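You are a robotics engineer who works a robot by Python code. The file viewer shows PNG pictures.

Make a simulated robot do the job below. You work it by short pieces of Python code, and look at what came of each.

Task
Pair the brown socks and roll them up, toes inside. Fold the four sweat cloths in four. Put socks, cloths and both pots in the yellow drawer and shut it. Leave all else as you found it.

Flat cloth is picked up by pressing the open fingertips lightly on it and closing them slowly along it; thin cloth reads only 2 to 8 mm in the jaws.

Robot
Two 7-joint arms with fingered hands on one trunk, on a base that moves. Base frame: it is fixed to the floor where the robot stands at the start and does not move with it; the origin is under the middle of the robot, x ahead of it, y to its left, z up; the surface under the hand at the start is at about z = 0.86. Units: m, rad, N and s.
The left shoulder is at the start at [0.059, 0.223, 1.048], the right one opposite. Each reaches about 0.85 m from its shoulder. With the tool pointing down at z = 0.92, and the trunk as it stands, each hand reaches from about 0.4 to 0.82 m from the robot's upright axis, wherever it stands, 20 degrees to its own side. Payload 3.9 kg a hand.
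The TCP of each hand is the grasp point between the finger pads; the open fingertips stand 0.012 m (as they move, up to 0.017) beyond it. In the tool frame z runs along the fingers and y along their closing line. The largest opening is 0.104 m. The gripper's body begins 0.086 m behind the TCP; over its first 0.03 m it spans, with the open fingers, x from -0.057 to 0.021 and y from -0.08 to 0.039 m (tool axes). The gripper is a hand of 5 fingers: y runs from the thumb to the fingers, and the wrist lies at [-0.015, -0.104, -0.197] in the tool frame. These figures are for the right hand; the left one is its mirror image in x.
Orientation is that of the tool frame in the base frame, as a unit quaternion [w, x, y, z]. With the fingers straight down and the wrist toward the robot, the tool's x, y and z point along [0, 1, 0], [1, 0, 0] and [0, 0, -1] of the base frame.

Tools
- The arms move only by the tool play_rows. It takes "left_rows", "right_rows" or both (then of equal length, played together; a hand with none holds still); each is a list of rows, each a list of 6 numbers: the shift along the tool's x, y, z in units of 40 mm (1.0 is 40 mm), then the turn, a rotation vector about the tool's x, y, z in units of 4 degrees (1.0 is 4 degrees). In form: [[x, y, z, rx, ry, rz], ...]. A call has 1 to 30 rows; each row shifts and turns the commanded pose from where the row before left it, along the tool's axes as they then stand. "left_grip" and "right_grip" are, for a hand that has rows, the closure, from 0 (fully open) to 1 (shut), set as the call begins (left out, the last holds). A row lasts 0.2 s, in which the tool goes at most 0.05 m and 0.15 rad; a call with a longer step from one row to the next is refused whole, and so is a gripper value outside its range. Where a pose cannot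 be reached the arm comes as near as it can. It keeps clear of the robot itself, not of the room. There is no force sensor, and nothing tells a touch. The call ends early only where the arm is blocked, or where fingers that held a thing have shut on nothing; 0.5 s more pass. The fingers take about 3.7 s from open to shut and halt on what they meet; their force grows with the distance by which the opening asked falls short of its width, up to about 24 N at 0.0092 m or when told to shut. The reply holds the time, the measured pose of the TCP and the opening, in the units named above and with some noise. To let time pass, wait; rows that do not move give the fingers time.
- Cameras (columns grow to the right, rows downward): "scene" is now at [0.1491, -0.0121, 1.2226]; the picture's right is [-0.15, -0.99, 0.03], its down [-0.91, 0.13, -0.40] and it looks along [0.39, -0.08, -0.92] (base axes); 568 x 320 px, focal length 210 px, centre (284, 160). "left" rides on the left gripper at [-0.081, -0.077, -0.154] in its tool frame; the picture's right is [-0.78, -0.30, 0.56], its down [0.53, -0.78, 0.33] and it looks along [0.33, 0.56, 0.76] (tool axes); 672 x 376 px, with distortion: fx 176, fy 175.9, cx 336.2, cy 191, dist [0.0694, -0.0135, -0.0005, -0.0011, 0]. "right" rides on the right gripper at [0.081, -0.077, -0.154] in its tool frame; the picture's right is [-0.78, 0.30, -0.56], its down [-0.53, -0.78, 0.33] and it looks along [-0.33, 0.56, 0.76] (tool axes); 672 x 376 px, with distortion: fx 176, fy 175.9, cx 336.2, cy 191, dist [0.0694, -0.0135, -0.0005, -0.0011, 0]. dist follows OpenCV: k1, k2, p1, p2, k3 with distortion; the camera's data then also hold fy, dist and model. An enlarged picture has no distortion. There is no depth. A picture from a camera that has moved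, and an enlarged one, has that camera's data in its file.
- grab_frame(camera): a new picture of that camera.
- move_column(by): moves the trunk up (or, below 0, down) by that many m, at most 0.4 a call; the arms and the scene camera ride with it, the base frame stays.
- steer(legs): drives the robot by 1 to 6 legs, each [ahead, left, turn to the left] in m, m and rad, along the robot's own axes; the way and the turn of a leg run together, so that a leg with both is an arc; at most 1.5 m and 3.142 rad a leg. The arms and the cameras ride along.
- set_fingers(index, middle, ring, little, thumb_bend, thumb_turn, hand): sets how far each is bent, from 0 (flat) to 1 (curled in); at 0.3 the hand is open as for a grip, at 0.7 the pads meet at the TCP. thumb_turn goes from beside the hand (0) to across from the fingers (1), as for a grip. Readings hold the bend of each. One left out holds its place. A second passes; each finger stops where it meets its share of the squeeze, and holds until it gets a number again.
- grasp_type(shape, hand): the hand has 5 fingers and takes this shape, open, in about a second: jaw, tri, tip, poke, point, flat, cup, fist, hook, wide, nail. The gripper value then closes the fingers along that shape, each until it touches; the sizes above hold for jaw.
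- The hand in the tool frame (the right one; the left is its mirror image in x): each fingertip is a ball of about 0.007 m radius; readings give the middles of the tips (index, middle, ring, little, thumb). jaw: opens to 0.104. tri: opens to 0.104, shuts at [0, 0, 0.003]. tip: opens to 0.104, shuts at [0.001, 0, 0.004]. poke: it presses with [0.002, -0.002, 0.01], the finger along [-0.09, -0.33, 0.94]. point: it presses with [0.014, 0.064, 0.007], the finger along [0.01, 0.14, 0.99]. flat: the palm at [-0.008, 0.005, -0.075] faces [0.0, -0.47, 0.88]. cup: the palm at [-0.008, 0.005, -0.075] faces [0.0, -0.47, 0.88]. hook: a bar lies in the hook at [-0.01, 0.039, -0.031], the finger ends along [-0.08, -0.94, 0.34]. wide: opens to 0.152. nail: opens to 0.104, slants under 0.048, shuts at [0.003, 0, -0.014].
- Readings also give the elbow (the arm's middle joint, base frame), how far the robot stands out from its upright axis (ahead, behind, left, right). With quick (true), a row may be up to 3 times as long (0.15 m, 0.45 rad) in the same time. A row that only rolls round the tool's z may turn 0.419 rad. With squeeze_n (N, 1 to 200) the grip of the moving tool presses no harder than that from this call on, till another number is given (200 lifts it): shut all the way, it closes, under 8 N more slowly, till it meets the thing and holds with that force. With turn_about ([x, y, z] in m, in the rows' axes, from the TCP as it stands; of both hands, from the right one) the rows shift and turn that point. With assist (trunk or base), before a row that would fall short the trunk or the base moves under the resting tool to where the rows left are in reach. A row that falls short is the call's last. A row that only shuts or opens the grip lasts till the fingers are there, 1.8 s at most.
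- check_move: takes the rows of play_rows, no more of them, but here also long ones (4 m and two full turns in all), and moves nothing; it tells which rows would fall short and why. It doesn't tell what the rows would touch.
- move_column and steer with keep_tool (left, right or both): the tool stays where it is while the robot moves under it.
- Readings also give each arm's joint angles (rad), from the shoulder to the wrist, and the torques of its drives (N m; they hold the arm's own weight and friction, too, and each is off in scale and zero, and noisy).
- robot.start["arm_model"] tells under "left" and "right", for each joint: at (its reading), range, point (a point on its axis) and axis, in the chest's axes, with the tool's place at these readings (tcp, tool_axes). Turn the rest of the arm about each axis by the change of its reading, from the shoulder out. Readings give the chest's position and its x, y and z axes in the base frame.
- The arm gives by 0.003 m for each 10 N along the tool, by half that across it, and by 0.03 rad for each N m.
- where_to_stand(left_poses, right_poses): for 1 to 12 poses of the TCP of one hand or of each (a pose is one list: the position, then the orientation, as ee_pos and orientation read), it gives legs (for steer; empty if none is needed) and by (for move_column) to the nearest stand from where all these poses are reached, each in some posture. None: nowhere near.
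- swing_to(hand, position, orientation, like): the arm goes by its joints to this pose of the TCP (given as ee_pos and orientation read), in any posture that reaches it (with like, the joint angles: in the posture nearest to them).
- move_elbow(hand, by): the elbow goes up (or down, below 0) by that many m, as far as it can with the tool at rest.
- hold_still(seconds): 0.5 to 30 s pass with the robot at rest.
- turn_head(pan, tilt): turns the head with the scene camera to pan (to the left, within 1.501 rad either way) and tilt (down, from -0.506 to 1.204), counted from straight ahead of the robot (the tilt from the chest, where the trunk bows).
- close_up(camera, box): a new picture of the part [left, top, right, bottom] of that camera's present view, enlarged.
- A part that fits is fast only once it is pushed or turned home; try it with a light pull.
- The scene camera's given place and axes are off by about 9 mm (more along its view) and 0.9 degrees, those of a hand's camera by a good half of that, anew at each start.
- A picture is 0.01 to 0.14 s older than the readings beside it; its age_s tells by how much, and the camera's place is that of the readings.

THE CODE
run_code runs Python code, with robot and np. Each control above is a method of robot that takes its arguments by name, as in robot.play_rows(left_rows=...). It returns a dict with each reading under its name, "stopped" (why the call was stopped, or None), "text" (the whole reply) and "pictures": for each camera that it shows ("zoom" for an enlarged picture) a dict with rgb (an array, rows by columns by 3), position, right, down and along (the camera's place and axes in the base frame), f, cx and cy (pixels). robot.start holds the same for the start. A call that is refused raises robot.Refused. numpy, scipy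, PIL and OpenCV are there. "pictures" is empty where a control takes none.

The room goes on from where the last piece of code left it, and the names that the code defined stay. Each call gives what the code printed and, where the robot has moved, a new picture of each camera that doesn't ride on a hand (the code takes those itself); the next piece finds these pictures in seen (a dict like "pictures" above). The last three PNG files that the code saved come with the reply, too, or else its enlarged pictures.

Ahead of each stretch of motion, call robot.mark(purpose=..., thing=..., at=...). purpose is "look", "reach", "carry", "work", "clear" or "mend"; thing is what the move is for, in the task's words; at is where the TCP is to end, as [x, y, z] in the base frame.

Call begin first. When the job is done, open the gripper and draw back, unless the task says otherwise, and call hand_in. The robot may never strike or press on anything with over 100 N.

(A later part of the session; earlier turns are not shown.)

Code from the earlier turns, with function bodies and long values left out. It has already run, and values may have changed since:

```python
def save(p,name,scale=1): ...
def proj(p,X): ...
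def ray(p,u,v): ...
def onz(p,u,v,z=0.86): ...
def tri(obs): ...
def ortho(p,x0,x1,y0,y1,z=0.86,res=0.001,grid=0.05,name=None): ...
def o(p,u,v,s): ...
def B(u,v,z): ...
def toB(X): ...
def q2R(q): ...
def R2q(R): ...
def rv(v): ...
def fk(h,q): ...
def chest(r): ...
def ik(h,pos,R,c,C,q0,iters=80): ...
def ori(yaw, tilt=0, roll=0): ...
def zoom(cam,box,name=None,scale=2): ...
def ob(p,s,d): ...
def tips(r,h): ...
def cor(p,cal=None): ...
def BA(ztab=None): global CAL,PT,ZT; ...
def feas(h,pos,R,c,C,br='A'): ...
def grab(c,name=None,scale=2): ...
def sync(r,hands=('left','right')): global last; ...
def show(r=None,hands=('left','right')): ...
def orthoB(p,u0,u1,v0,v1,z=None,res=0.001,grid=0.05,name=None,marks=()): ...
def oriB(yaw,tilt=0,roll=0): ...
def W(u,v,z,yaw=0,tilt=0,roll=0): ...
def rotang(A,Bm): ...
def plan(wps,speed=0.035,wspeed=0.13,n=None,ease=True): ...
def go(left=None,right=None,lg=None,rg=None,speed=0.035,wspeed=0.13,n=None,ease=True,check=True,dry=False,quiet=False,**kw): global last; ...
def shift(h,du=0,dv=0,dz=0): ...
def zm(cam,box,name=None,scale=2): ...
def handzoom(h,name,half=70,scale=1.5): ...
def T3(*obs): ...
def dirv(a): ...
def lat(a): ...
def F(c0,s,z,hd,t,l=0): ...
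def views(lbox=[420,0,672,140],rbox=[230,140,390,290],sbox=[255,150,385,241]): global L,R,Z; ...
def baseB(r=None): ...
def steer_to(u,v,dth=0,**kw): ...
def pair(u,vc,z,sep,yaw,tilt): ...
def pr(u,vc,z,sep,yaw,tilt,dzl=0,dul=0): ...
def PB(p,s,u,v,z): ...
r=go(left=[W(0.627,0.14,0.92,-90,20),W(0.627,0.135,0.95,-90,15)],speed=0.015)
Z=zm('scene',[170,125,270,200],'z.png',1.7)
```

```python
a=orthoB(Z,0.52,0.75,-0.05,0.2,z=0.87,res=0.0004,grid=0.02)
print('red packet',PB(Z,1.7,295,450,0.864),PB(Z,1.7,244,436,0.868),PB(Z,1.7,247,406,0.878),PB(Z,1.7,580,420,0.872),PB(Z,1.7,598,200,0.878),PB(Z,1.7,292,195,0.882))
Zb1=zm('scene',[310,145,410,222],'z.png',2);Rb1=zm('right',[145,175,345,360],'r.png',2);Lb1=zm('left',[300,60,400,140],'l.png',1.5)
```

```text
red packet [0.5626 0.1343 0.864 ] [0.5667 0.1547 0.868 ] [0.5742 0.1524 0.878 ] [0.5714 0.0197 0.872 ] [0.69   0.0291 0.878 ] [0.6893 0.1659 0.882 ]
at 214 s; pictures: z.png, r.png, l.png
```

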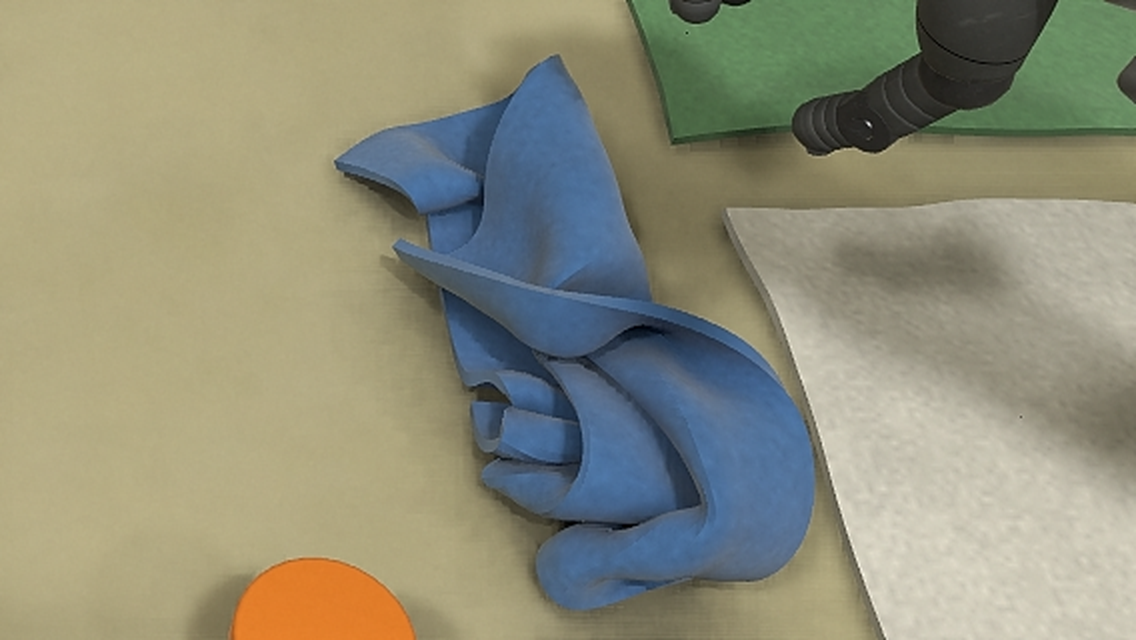

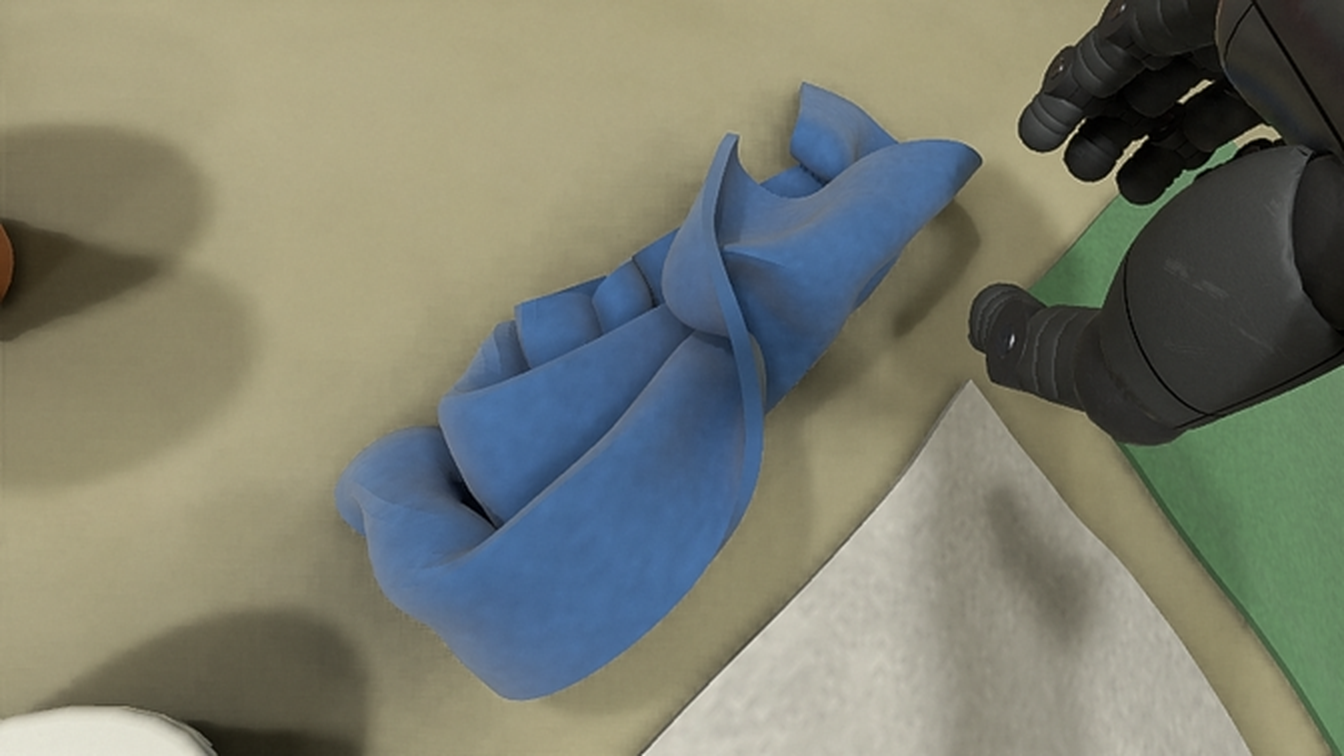

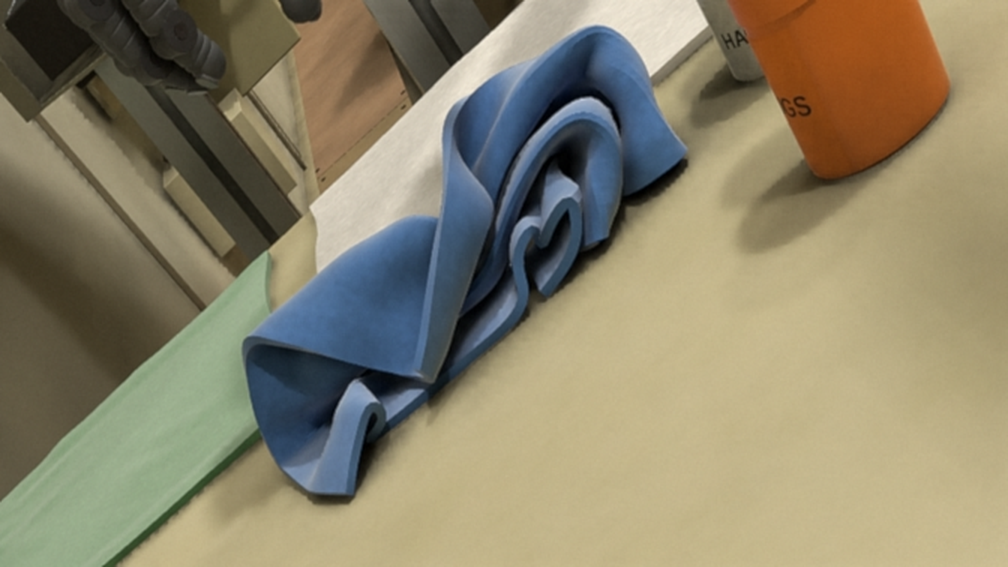

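```python
def curve3(p1,s1,pts1,p2,s2,pts2):
    pts2=np.array(pts2,float); t=np.linspace(0,len(pts2)-1,300)
    dense=np.stack([np.interp(t,np.arange(len(pts2)),pts2[:,i]) for i in range(2)],1); out=[]
    c1,c2=cor(p1),cor(p2)
    for a in pts1:
        best=min((tri([(c1,(a[0]+.5)/s1,(a[1]+.5)/s1),(c2,(b[0]+.5)/s2,(b[1]+.5)/s2)]) for b in dense),key=lambda x:x[1][0]); out.append((toB(best[0]).round(4),best[1][0]))
    return out
print('B',T3((Zb1,2,398,244),(Rb1,2,733,135),(Lb1,1.5,426,379)))
print('A',T3((Zb1,2,336,162),(Rb1,2,805,84),(Lb1,1.5,350,494)))
print('peak',T3((Zb1,2,557,56),(Rb1,2,981,158),(Lb1,1.5,245,342)))
print('loopA',T3((Zb1,2,385,182),(Lb1,1.5,372,402)), T3((Zb1,2,385,130),(Lb1,1.5,310,490)))
for x in curve3(Zb1,2,[(425,254),(450,263),(485,275),(520,286),(600,299),(680,317)],Rb1,2,[(733,135),(712,185),(708,225),(722,280),(742,335),(755,400),(752,480)]): print(x)
print('B->peak',curve3(Zb1,2,[(440,253),(470,245),(483,200),(490,140)],Rb1,2,[(738,150),(760,182),(800,198),(850,168),(900,143),(950,141)]))
```

```text
B (array([ 0.5985, -0.2941,  0.8761]), [0.0019, 0.0013, 0.0014])
A (array([ 0.6509, -0.2837,  0.8625]), [0.0005, 0.0004, 0.0002])
peak (array([ 0.6554, -0.3574,  0.9167]), [0.0005, 0.0004, 0.0003])
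loopA (array([ 0.6217, -0.2938,  0.8832]), [0.0011, 0.0011]) (array([ 0.6664, -0.3056,  0.8658]), [0.0011, 0.0011])
(array([ 0.5848, -0.3002,  0.8891]), 0.0)
(array([ 0.5754, -0.3055,  0.8961]), 0.0001)
(array([ 0.5632, -0.3128,  0.9051]), 0.0001)
(array([ 0.5541, -0.3211,  0.9109]), 0.0)
(array([ 0.5404, -0.3408,  0.922 ]), 0.0)
(array([ 0.5313, -0.3629,  0.9247]), 0.0)
B->peak [(array([ 0.5983, -0.3119,  0.8725]), 0.0), (array([ 0.5855, -0.3153,  0.8932]), 0.0), (array([ 0.6136, -0.3282,  0.884 ]), 0.0001), (array([ 0.6311, -0.3315,  0.8972]), 0.0001)]
at 214 s; pictures: none, as the robot has not moved
```

```python
robot.mark(purpose="reach", thing="raised corner of the blue sweat cloth", at=B(0.577,-0.311,0.888).tolist())
r=go(left=[W(0.62,0.06,0.98,-60,12),W(0.62,-0.02,0.99,-35,10),W(0.62,-0.03,0.99,-33,10)],right=[W(0.572,-0.33,0.96,0,22),W(0.574,-0.309,0.92,-15,25),W(0.577,-0.311,0.889,-15,25)],rg=0.63,lg=0.65,speed=0.022)
R=zm('right',[220,130,400,290],'r.png',1.7);Z=zm('scene',[300,145,400,222],'z.png',1.7);L=zm('left',[440,20,640,200],'l.png',1.5)
```

```text
t 217.0 stopped None base [0.1386, -0.0733, 0.381] chest [0.1217, -0.0803, 1.1794] pitch 2.0
left uvz [ 0.6193 -0.0299  0.9902] err mm [-0.7  0.1  0.2] rot err [-0.2 -0.1  0.3] gap 0.0359 bend [0.56, 0.56, 0.56, 0.56, 0.57, 1.0]
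   tipz [0.991  0.9908 0.9942 1.0074 0.9825] q [1.173, 0.73, -1.056, 1.932, 0.937, -1.15, 0.532] tau [13.14, 2.59, 5.16, 2.99, -0.85, 0.93, 0.01] elbow [0.36 0.31 1.08]
right uvz [ 0.575  -0.3096  0.8897] err mm [-2.   1.4  0.7] rot err [0.  0.1 0.1] gap 0.039 bend [0.56, 0.55, 0.56, 0.55, 0.55, 1.0]
   tipz [0.8969 0.8971 0.9011 0.9133 0.8757] q [1.089, 0.819, -1.557, 2.192, -0.007, -1.599, 1.688] tau [12.05, 2.87, 6.26, 2.63, -1.05, -0.06, -0.03] elbow [ 0.33 -0.57  1.06]
at 218 s; pictures: scene, r.png, z.png, l.png
```

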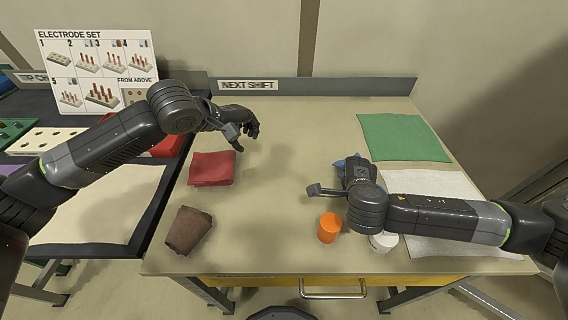

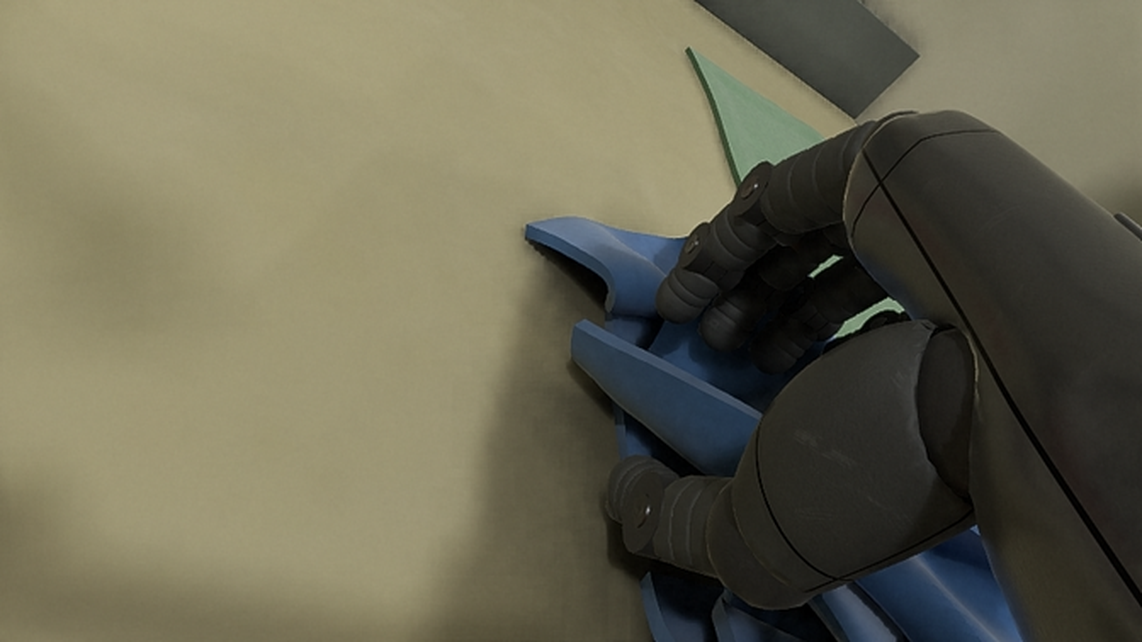

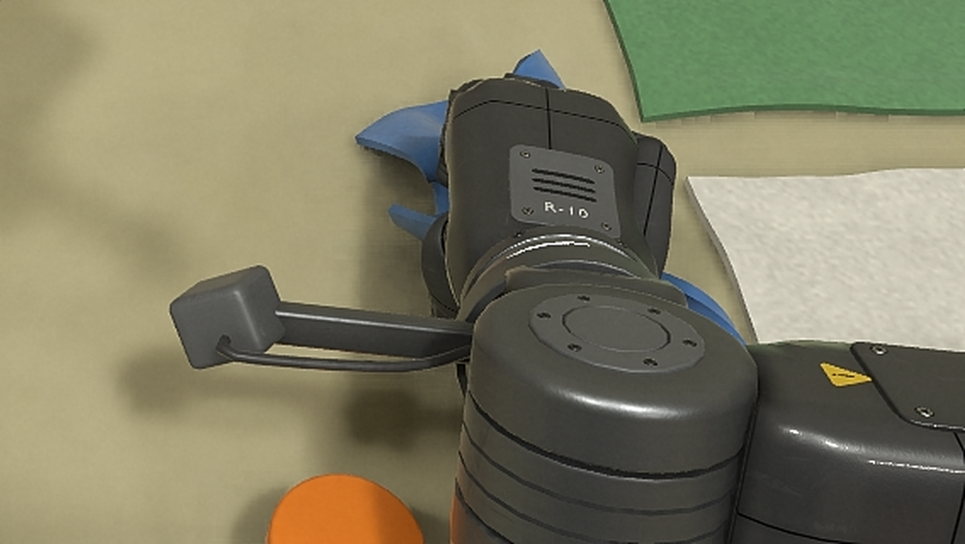

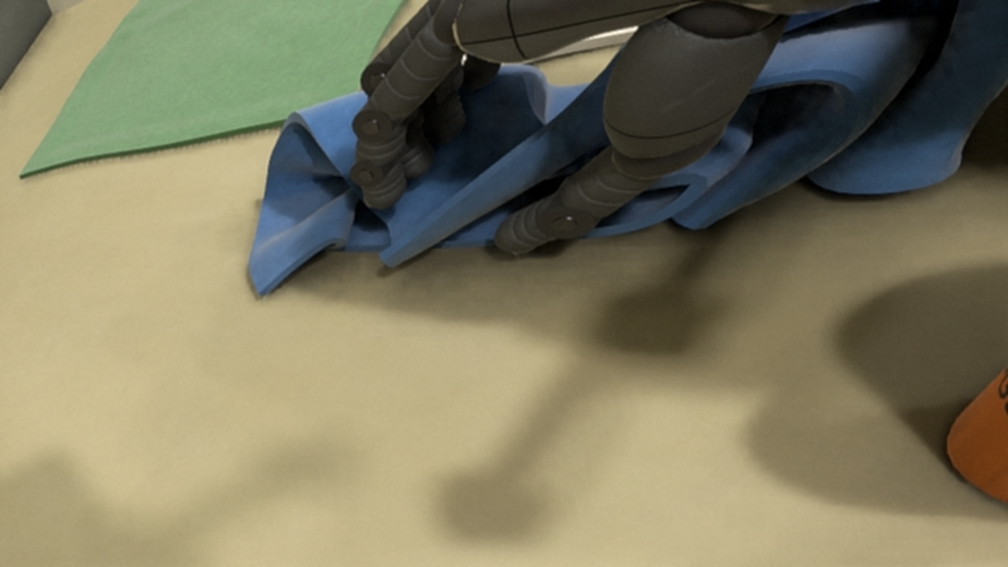

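```python
r=go(right=W(0.581,-0.311,0.886,-15,25),rg=1.0,n=7,ease=False,squeeze_n=12)
print(r['right_fingertips'])
L0_=zm('left',[440,20,640,200],'l0.png',1.5)
robot.mark(purpose="work", thing="spread out the blue sweat cloth", at=B(0.62,-0.37,1.02).tolist())
r=go(right=[W(0.585,-0.313,0.92,-12,25),W(0.60,-0.34,0.975,5,25),W(0.615,-0.375,1.02,25,28)],speed=0.018)
R=zm('right',[150,110,400,376],'r.png',1.7);L=zm('left',[400,0,640,200],'l.png',1.5);Z=zm('scene',[300,120,420,222],'z.png',1.7)
```

```text
t 222.5 stopped None base [0.1386, -0.0733, 0.381] chest [0.1217, -0.0802, 1.1794] pitch 2.0
right uvz [ 0.5788 -0.3103  0.8867] err mm [-2.2  0.7  0.7] rot err [0.  0.1 0.1] gap 0.0 bend [0.69, 0.71, 0.72, 0.72, 0.7, 1.0]
   tipz [0.8831 0.8822 0.8863 0.8993 0.8796] q [1.086, 0.817, -1.555, 2.176, -0.01, -1.585, 1.688] tau [11.59, 1.93, 5.8, 2.46, -1.01, -0.1, 0.04] elbow [ 0.33 -0.57  1.06]
[[0.0055, 0.0041, 0.0059], [-0.0111, 0.0007, 0.0053], [-0.0268, -0.0001, 0.0003], [-0.0422, 0.0027, -0.0128], [-0.0001, -0.0099, 0.0032]]
t 225.7 stopped None base [0.1386, -0.0733, 0.381] chest [0.1219, -0.0811, 1.179] pitch 2.0
right uvz [ 0.612  -0.3742  1.0208] err mm [-3.   0.8  0.8] rot err [-0.3  0.1  0. ] gap 0.0 bend [0.68, 0.71, 0.72, 0.72, 0.7, 1.0]
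   tipz [1.0194 1.0164 1.0204 1.0332 1.013 ] q [1.449, 1.328, -1.501, 2.084, 0.848, -0.483, 0.726] tau [9.89, 1.22, 8.13, 0.88, -0.38, 0.72, 0.02] elbow [ 0.22 -0.66  1.16]
at 226 s; pictures: scene, r.png, l.png, z.png
```

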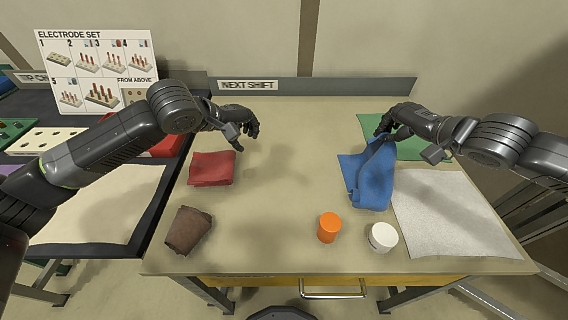

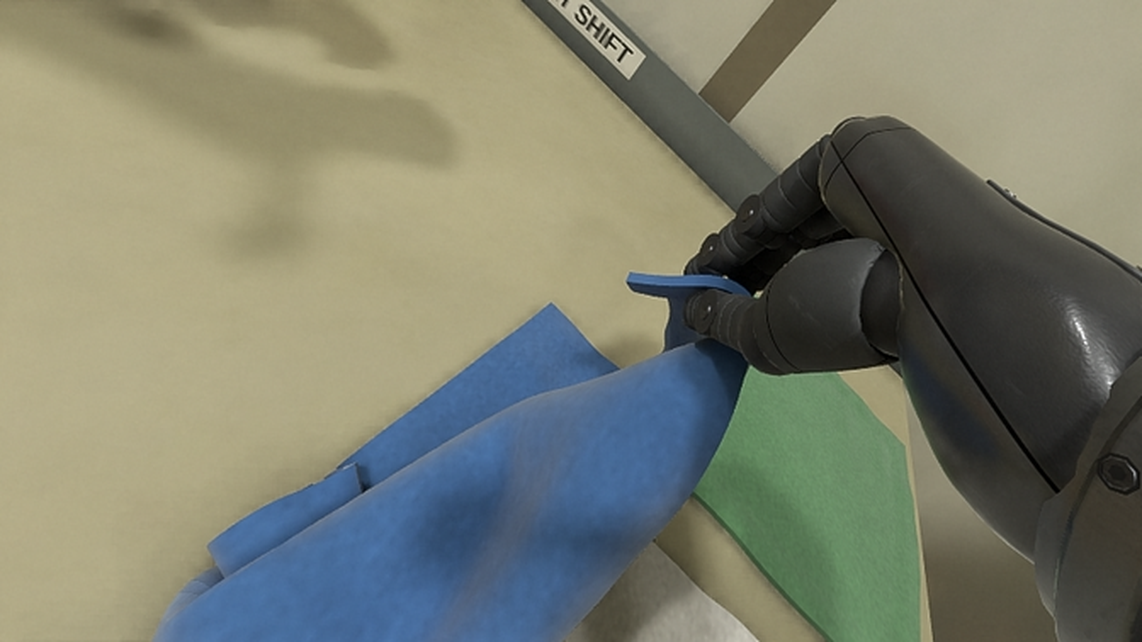

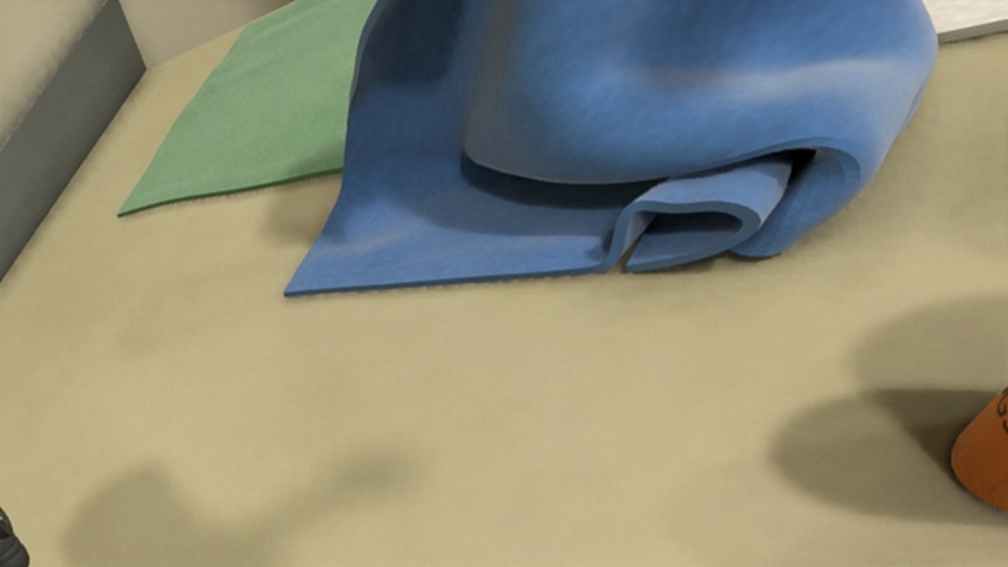

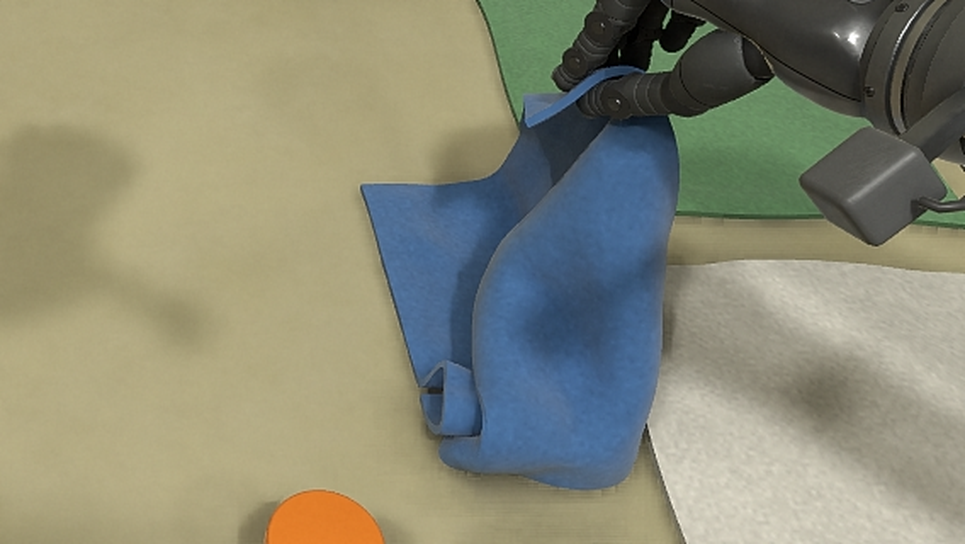

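```python
print('A',T3((Z,1.7,360,186),(R,1.7,552,304),(L,1.5,284,294)))
robot.mark(purpose="reach", thing="second corner of the blue sweat cloth", at=B(0.645,-0.315,0.872).tolist())
r=go(left=[W(0.635,-0.18,0.96,-28,6),W(0.642,-0.295,0.915,-25,0)],right=[W(0.625,-0.42,1.005,28,28),W(0.63,-0.45,0.98,30,28)],speed=0.025,lg=0.62)
L=zm('left',[270,120,520,310],'l.png',1.5);R=grab('right','r.png',1.7);Z=zm('scene',[300,120,420,222],'z.png',1.7)
```

```text
A (array([ 0.6934, -0.3086,  0.8627]), [0.0006, 0.0004, 0.0008])
t 229.8 stopped None base [0.1386, -0.0733, 0.381] chest [0.123, -0.083, 1.1794] pitch 2.0
left uvz [ 0.6405 -0.2952  0.9157] err mm [-1.5 -0.2  0.7] rot err [-0.1  0.1  0.1] gap 0.0388 bend [0.55, 0.55, 0.54, 0.55, 0.55, 1.0]
   tipz [0.9124 0.9116 0.9143 0.9284 0.912 ] q [1.342, -0.11, -1.395, 1.162, 0.763, -1.204, 0.876] tau [16.41, -1.47, 4.96, 3.61, -0.87, 0.57, 0.06] elbow [0.44 0.04 1.1 ]
right uvz [ 0.6279 -0.4492  0.9802] err mm [-2.1  0.8  0.2] rot err [-0.3  0.2  0.2] gap 0.0 bend [0.68, 0.71, 0.72, 0.72, 0.7, 1.0]
   tipz [0.9789 0.9762 0.9798 0.9925 0.9726] q [1.494, 1.384, -1.67, 1.827, 1.792, -0.244, -0.319] tau [10.23, 1.69, 8.16, 0.84, 0.0, 0.99, -0.01] elbow [ 0.2  -0.66  1.17]
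at 230 s; pictures: scene, l.png, r.png, z.png
```

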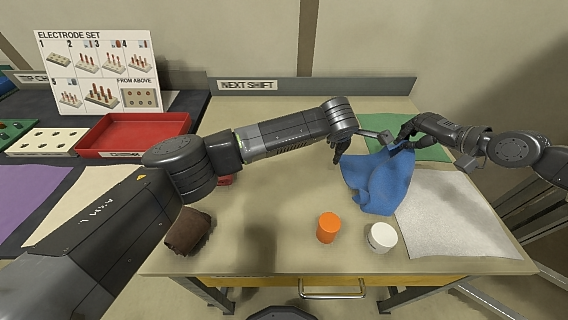

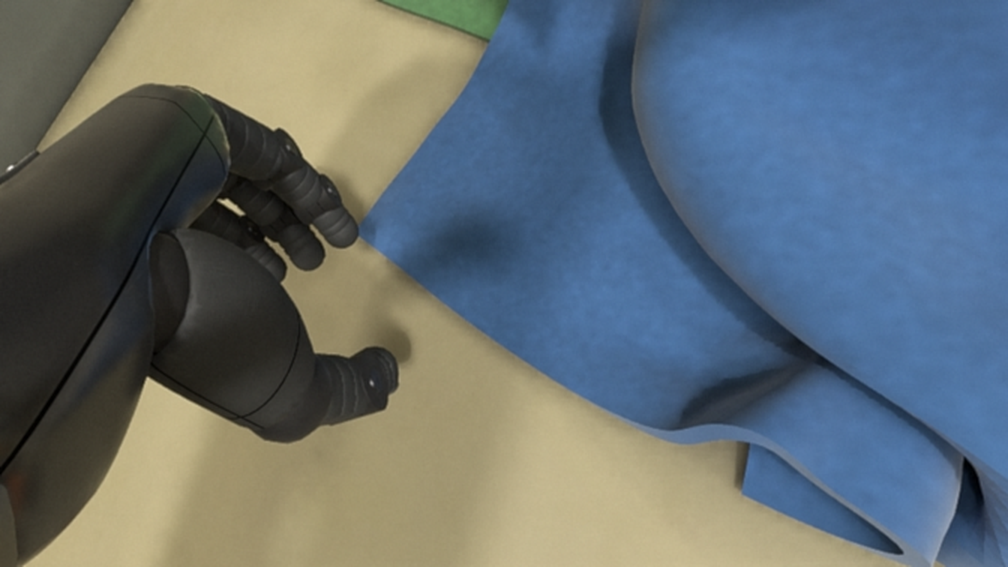

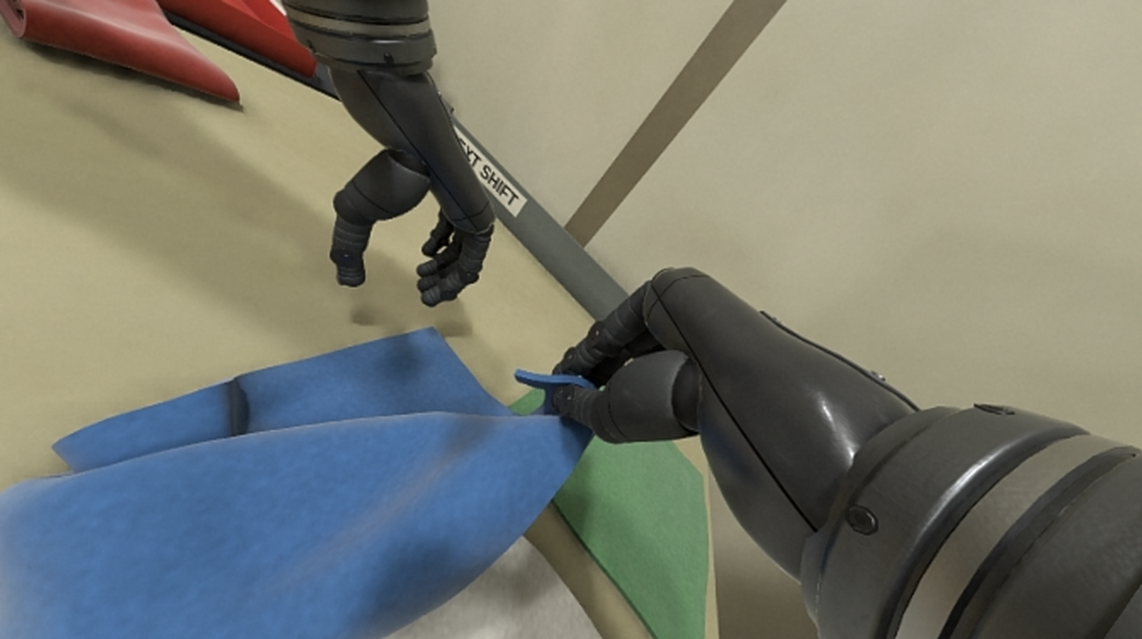

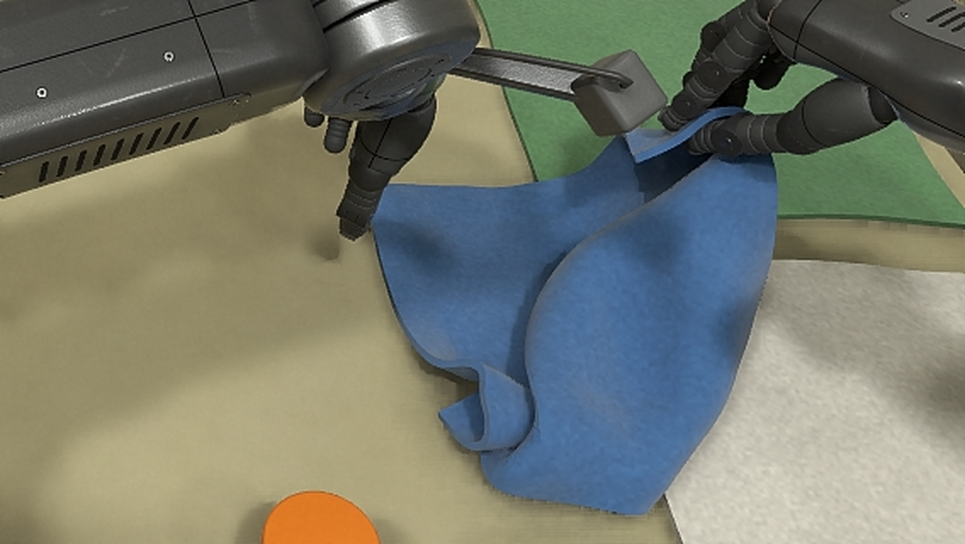

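```python
A_,e=T3((L,1.5,358,231),(R,1.7,433,327)); print(A_,e,PB(L,1.5,455,100,0.864),PB(L,1.5,540,368,0.864))
pL=A_[:2]+[-0.016,-0.031]
robot.mark(purpose="reach", thing="second corner of the blue sweat cloth", at=B(*pL,0.872).tolist())
r=go(left=[W(pL[0]-0.004,pL[1]+0.004,0.895,-20,0),W(*pL,0.8712,-18,-1)],speed=0.015)
r=go(left=W(*(pL-0.008*dirv(-18)),0.8706,-18,-1),lg=1.0,n=7,ease=False,squeeze_n=12)
print(r['left_fingertips'])
L=zm('left',[270,140,470,290],'l.png',1.5);R=zm('right',[190,130,350,250],'r.png',1.5)
```

```text
[ 0.6913 -0.3118  0.8665] [0.0006, 0.0006] [ 0.6921 -0.3896  0.864 ] [ 0.5903 -0.314   0.864 ]
t 232.5 stopped None base [0.1386, -0.0733, 0.381] chest [0.1232, -0.0834, 1.1795] pitch 2.0
left uvz [ 0.6724 -0.3416  0.8751] err mm [-2.9  1.2  3.9] rot err [-0.3  0.1  0.3] gap 0.0389 bend [0.55, 0.55, 0.54, 0.55, 0.55, 1.0]
   tipz [0.8714 0.8706 0.8733 0.8874 0.8717] q [1.386, -0.4, -1.574, 0.618, 0.906, -1.0, 0.883] tau [15.46, -2.46, 2.99, 2.26, -0.89, 0.6, 0.02] elbow [ 0.41 -0.04  1.11]
t 234.9 stopped None base [0.1386, -0.0733, 0.381] chest [0.1229, -0.0834, 1.1795] pitch 2.0
left uvz [ 0.6652 -0.3391  0.8752] err mm [-2.5  1.3  4.6] rot err [-0.3  0.1  0.3] gap 0.0 bend [0.67, 0.69, 0.72, 0.72, 0.7, 1.0]
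   tipz [0.8708 0.8691 0.8737 0.8872 0.8705] q [1.386, -0.365, -1.581, 0.698, 0.887, -1.026, 0.93] tau [13.98, -2.74, 3.16, 1.51, -0.76, 0.45, -0.05] elbow [ 0.41 -0.03  1.11]
[[-0.0074, 0.0059, 0.0043], [0.0104, 0.0058, 0.006], [0.0284, -0.0003, 0.0016], [0.0431, 0.0017, -0.0119], [-0.0017, -0.0107, 0.0048]]
at 235 s; pictures: scene, l.png, r.png
```

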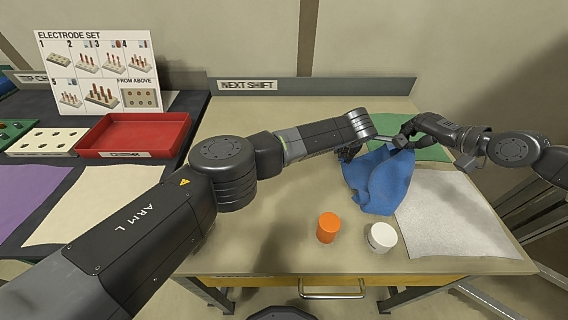

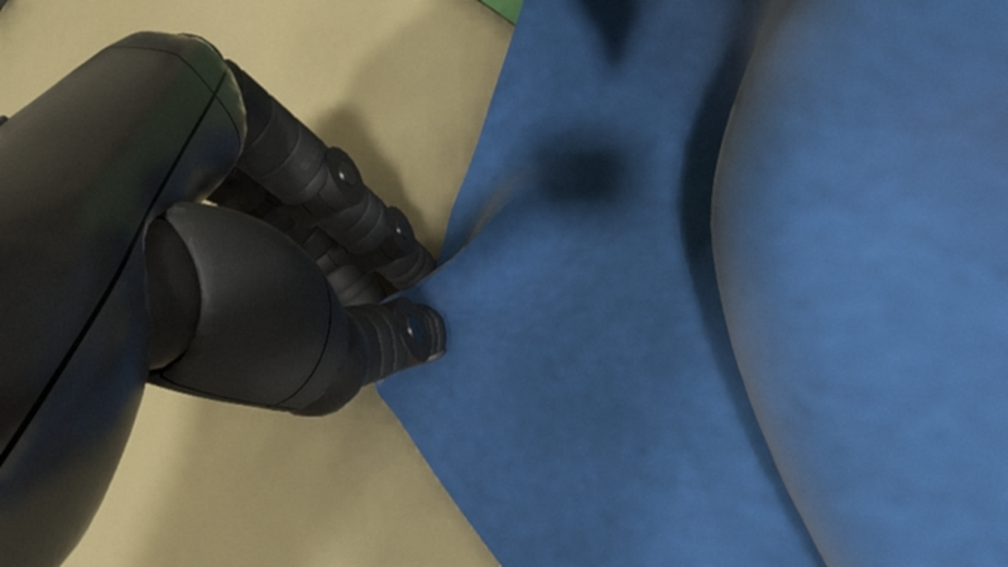

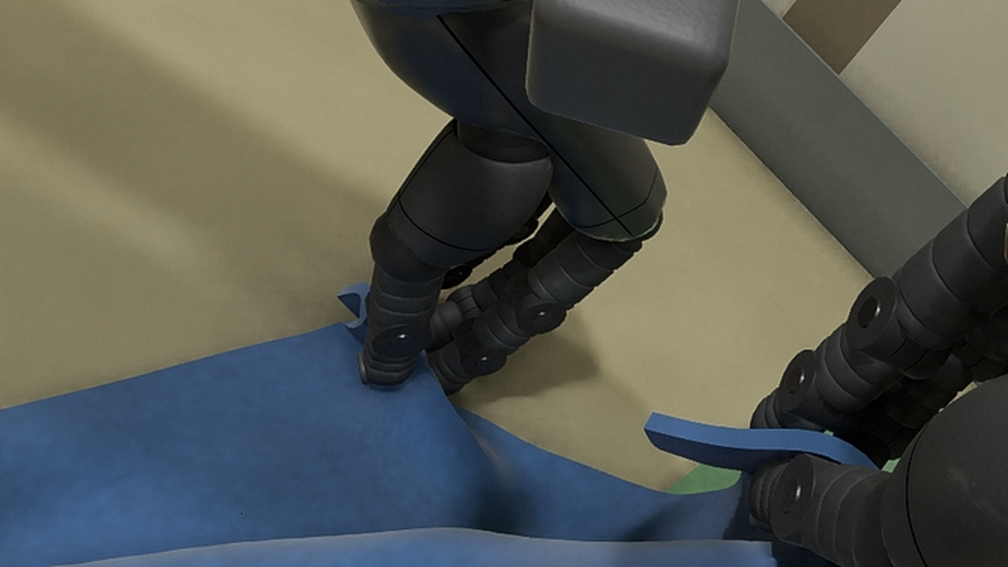

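```python
robot.mark(purpose="work", thing="spread out the blue sweat cloth", at=B(0.63,-0.25,1.16).tolist())
r=go(left=[W(0.668,-0.328,0.905,-20,4),W(0.67,-0.22,1.03,-18,22),W(0.63,-0.05,1.16,-14,35)],right=[W(0.635,-0.45,0.99,28,28,5),W(0.66,-0.40,1.07,20,28,25),W(0.63,-0.25,1.16,10,28,45)],speed=0.028)
L=grab('left','l.png',1.7);R=grab('right','r.png',1.7);Z=zm('scene',[190,30,410,240],'z.png',1.5)
```

```text
t 238.8 stopped None base [0.1386, -0.0733, 0.381] chest [0.1222, -0.0809, 1.1791] pitch 2.0
left uvz [ 0.6281 -0.0468  1.1622] err mm [-1.9  3.2  2.2] rot err [-0.4 -0.2  0.1] gap 0.0 bend [0.65, 0.67, 0.72, 0.72, 0.7, 1.0]
   tipz [1.1615 1.1607 1.1607 1.1728 1.1533] q [1.728, 0.749, -1.407, 2.147, 0.592, -1.251, 1.293] tau [13.12, -0.54, 5.13, -0.83, -1.69, 0.27, -0.05] elbow [0.37 0.31 1.21]
right uvz [ 0.6277 -0.2488  1.1611] err mm [-2.3  1.2  1.1] rot err [ 0.2  0.2 -0.1] gap 0.0 bend [0.68, 0.71, 0.72, 0.72, 0.7, 1.0]
   tipz [1.1653 1.1504 1.1419 1.1401 1.1559] q [1.719, 1.08, -1.492, 2.098, 0.833, -0.674, 1.759] tau [12.0, -0.97, 7.82, -0.48, -0.6, 0.67, -0.08] elbow [ 0.29 -0.62  1.2 ]
at 240 s; pictures: scene, l.png, r.png, z.png
```

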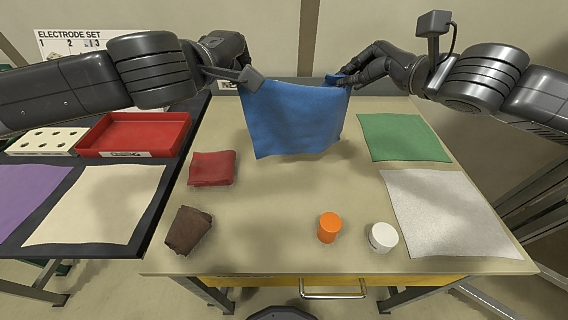

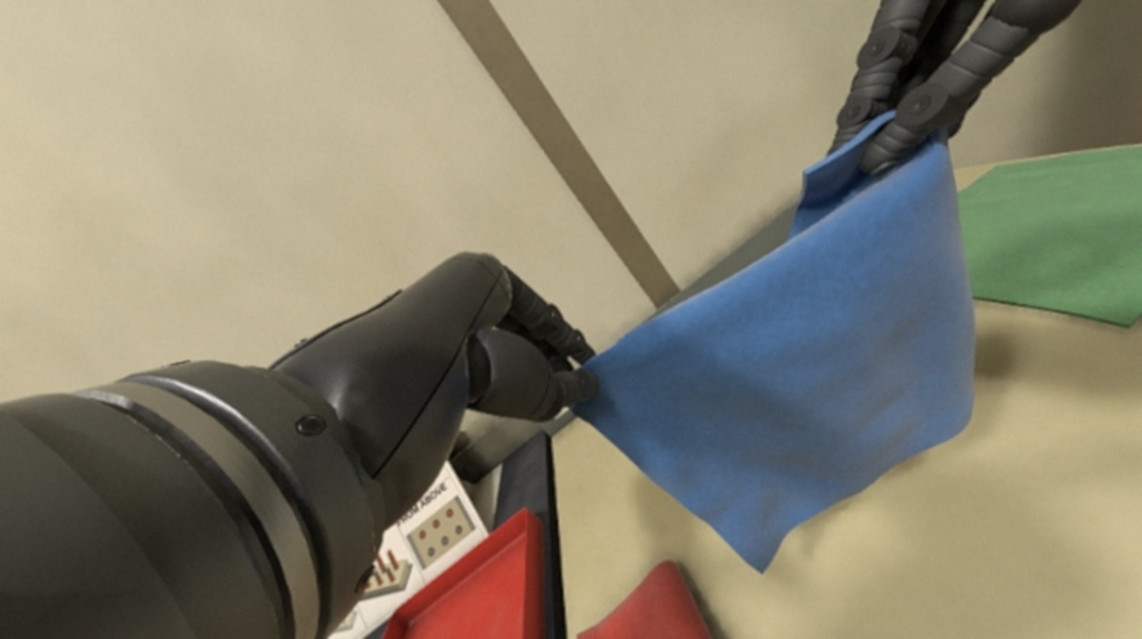

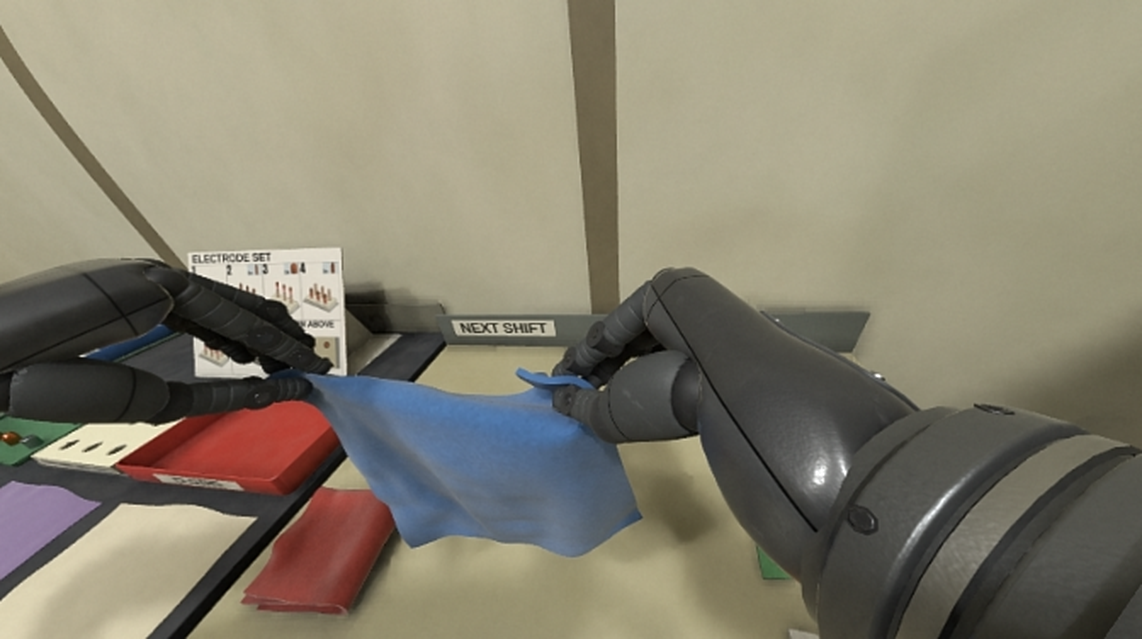

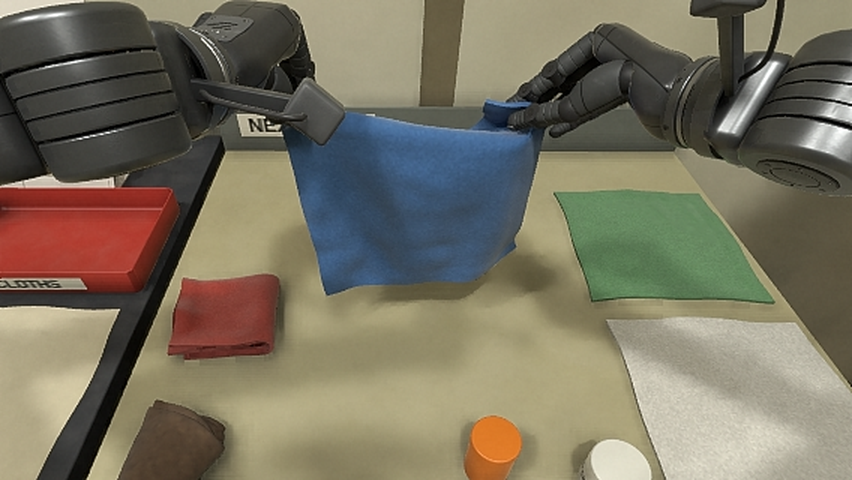

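```python
r=go(left=[W(0.555,-0.045,1.145,-14,35)],right=[W(0.555,-0.26,1.135,0,25,85)],speed=0.015)
L=grab('left','l.png',1.7);R=grab('right','r.png',1.7);Z=zm('scene',[190,30,410,240],'z.png',1.5)
```

```text
t 243.2 stopped None base [0.1386, -0.0733, 0.381] chest [0.1213, -0.0811, 1.1789] pitch 2.0
left uvz [ 0.5524 -0.0416  1.1473] err mm [-2.6  3.4  2.3] rot err [-0.4 -0.2  0.1] gap 0.0 bend [0.65, 0.67, 0.72, 0.72, 0.7, 1.0]
   tipz [1.1466 1.1458 1.1458 1.1579 1.1384] q [1.726, 0.803, -1.396, 2.416, 0.578, -1.433, 1.414] tau [11.41, -0.06, 4.67, -1.14, -1.84, -0.05, -0.01] elbow [0.36 0.32 1.21]
right uvz [ 0.5527 -0.2587  1.1364] err mm [-2.3  1.3  1.4] rot err [ 0.3  0.4 -0. ] gap 0.0 bend [0.68, 0.71, 0.72, 0.72, 0.7, 1.0]
   tipz [1.1436 1.1249 1.1097 1.0954 1.136 ] q [1.002, 1.274, -1.098, 2.409, -0.059, -0.597, 2.929] tau [9.36, 5.52, 6.72, 0.89, -0.6, 0.02, -0.1] elbow [ 0.22 -0.65  1.12]
at 244 s; pictures: scene, l.png, r.png, z.png
```

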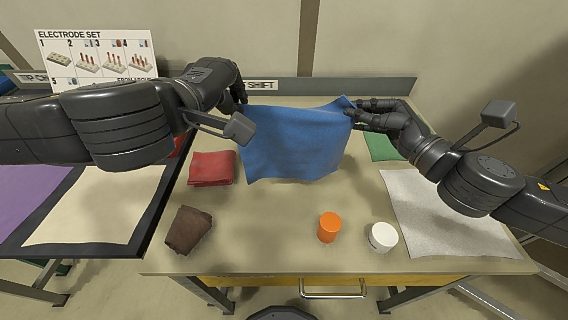

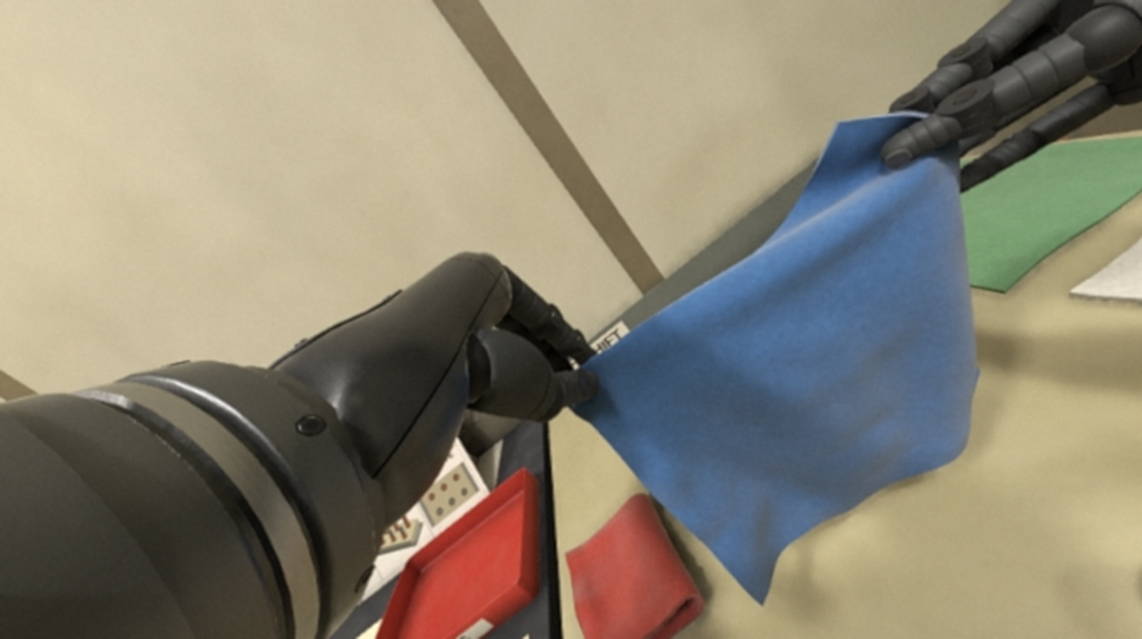

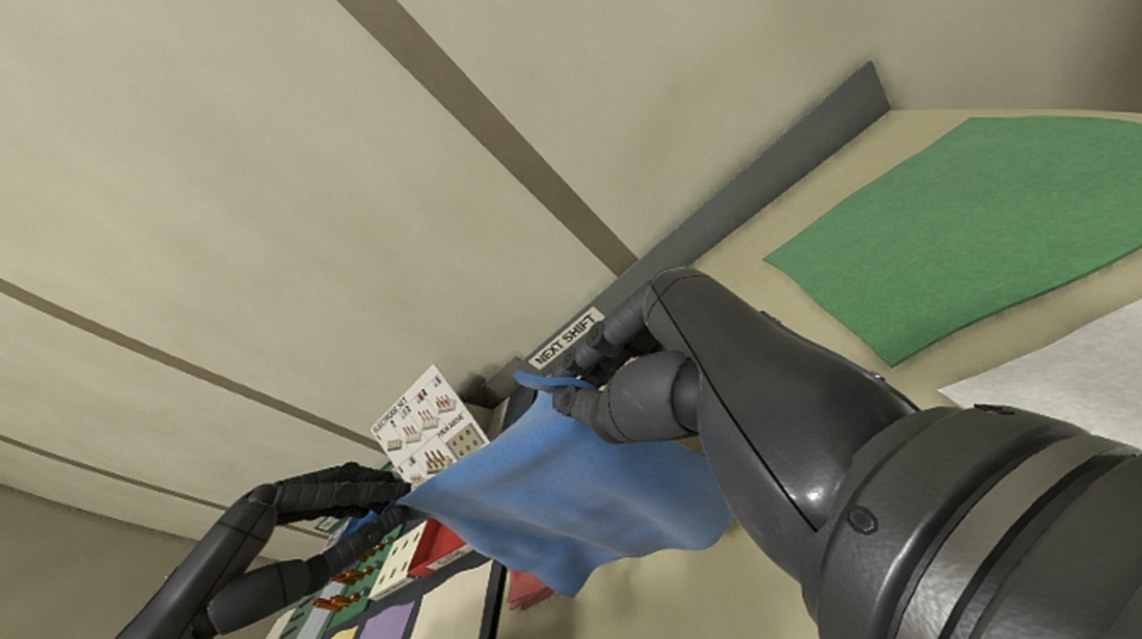

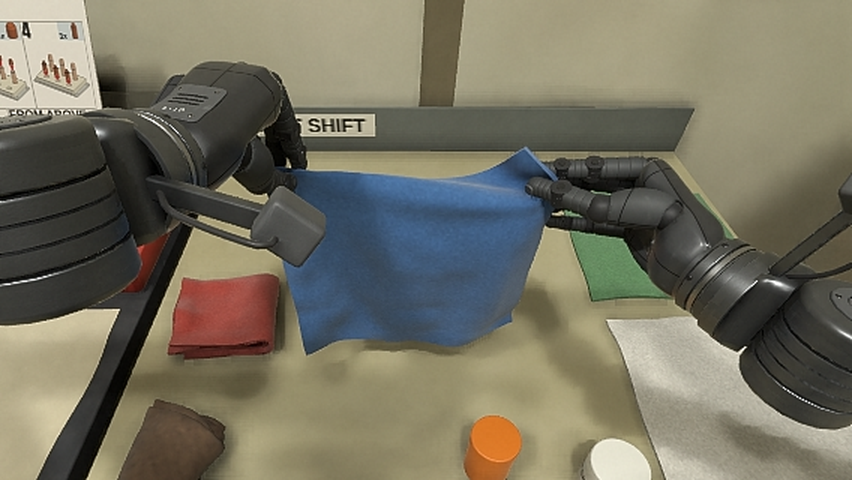

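```python
L=grab('left','l.png',1.7);R=grab('right');Z=zm('scene',[220,80,380,200],'z.png',2)
print('bl',T3((L,1.7,762,604),(R,1.7,575,597),(Z,1.5*220/160*2/1.5*0+2,0,0)) if False else T3((L,1.7,762,604),(R,1.7,575,597)))
print(Z['rgb'].shape)
```

```text
bl (array([ 0.5345, -0.0308,  0.9134]), [0.0038, 0.0038])
(320, 568, 3)
at 245 s; pictures: l.png, z.png
```

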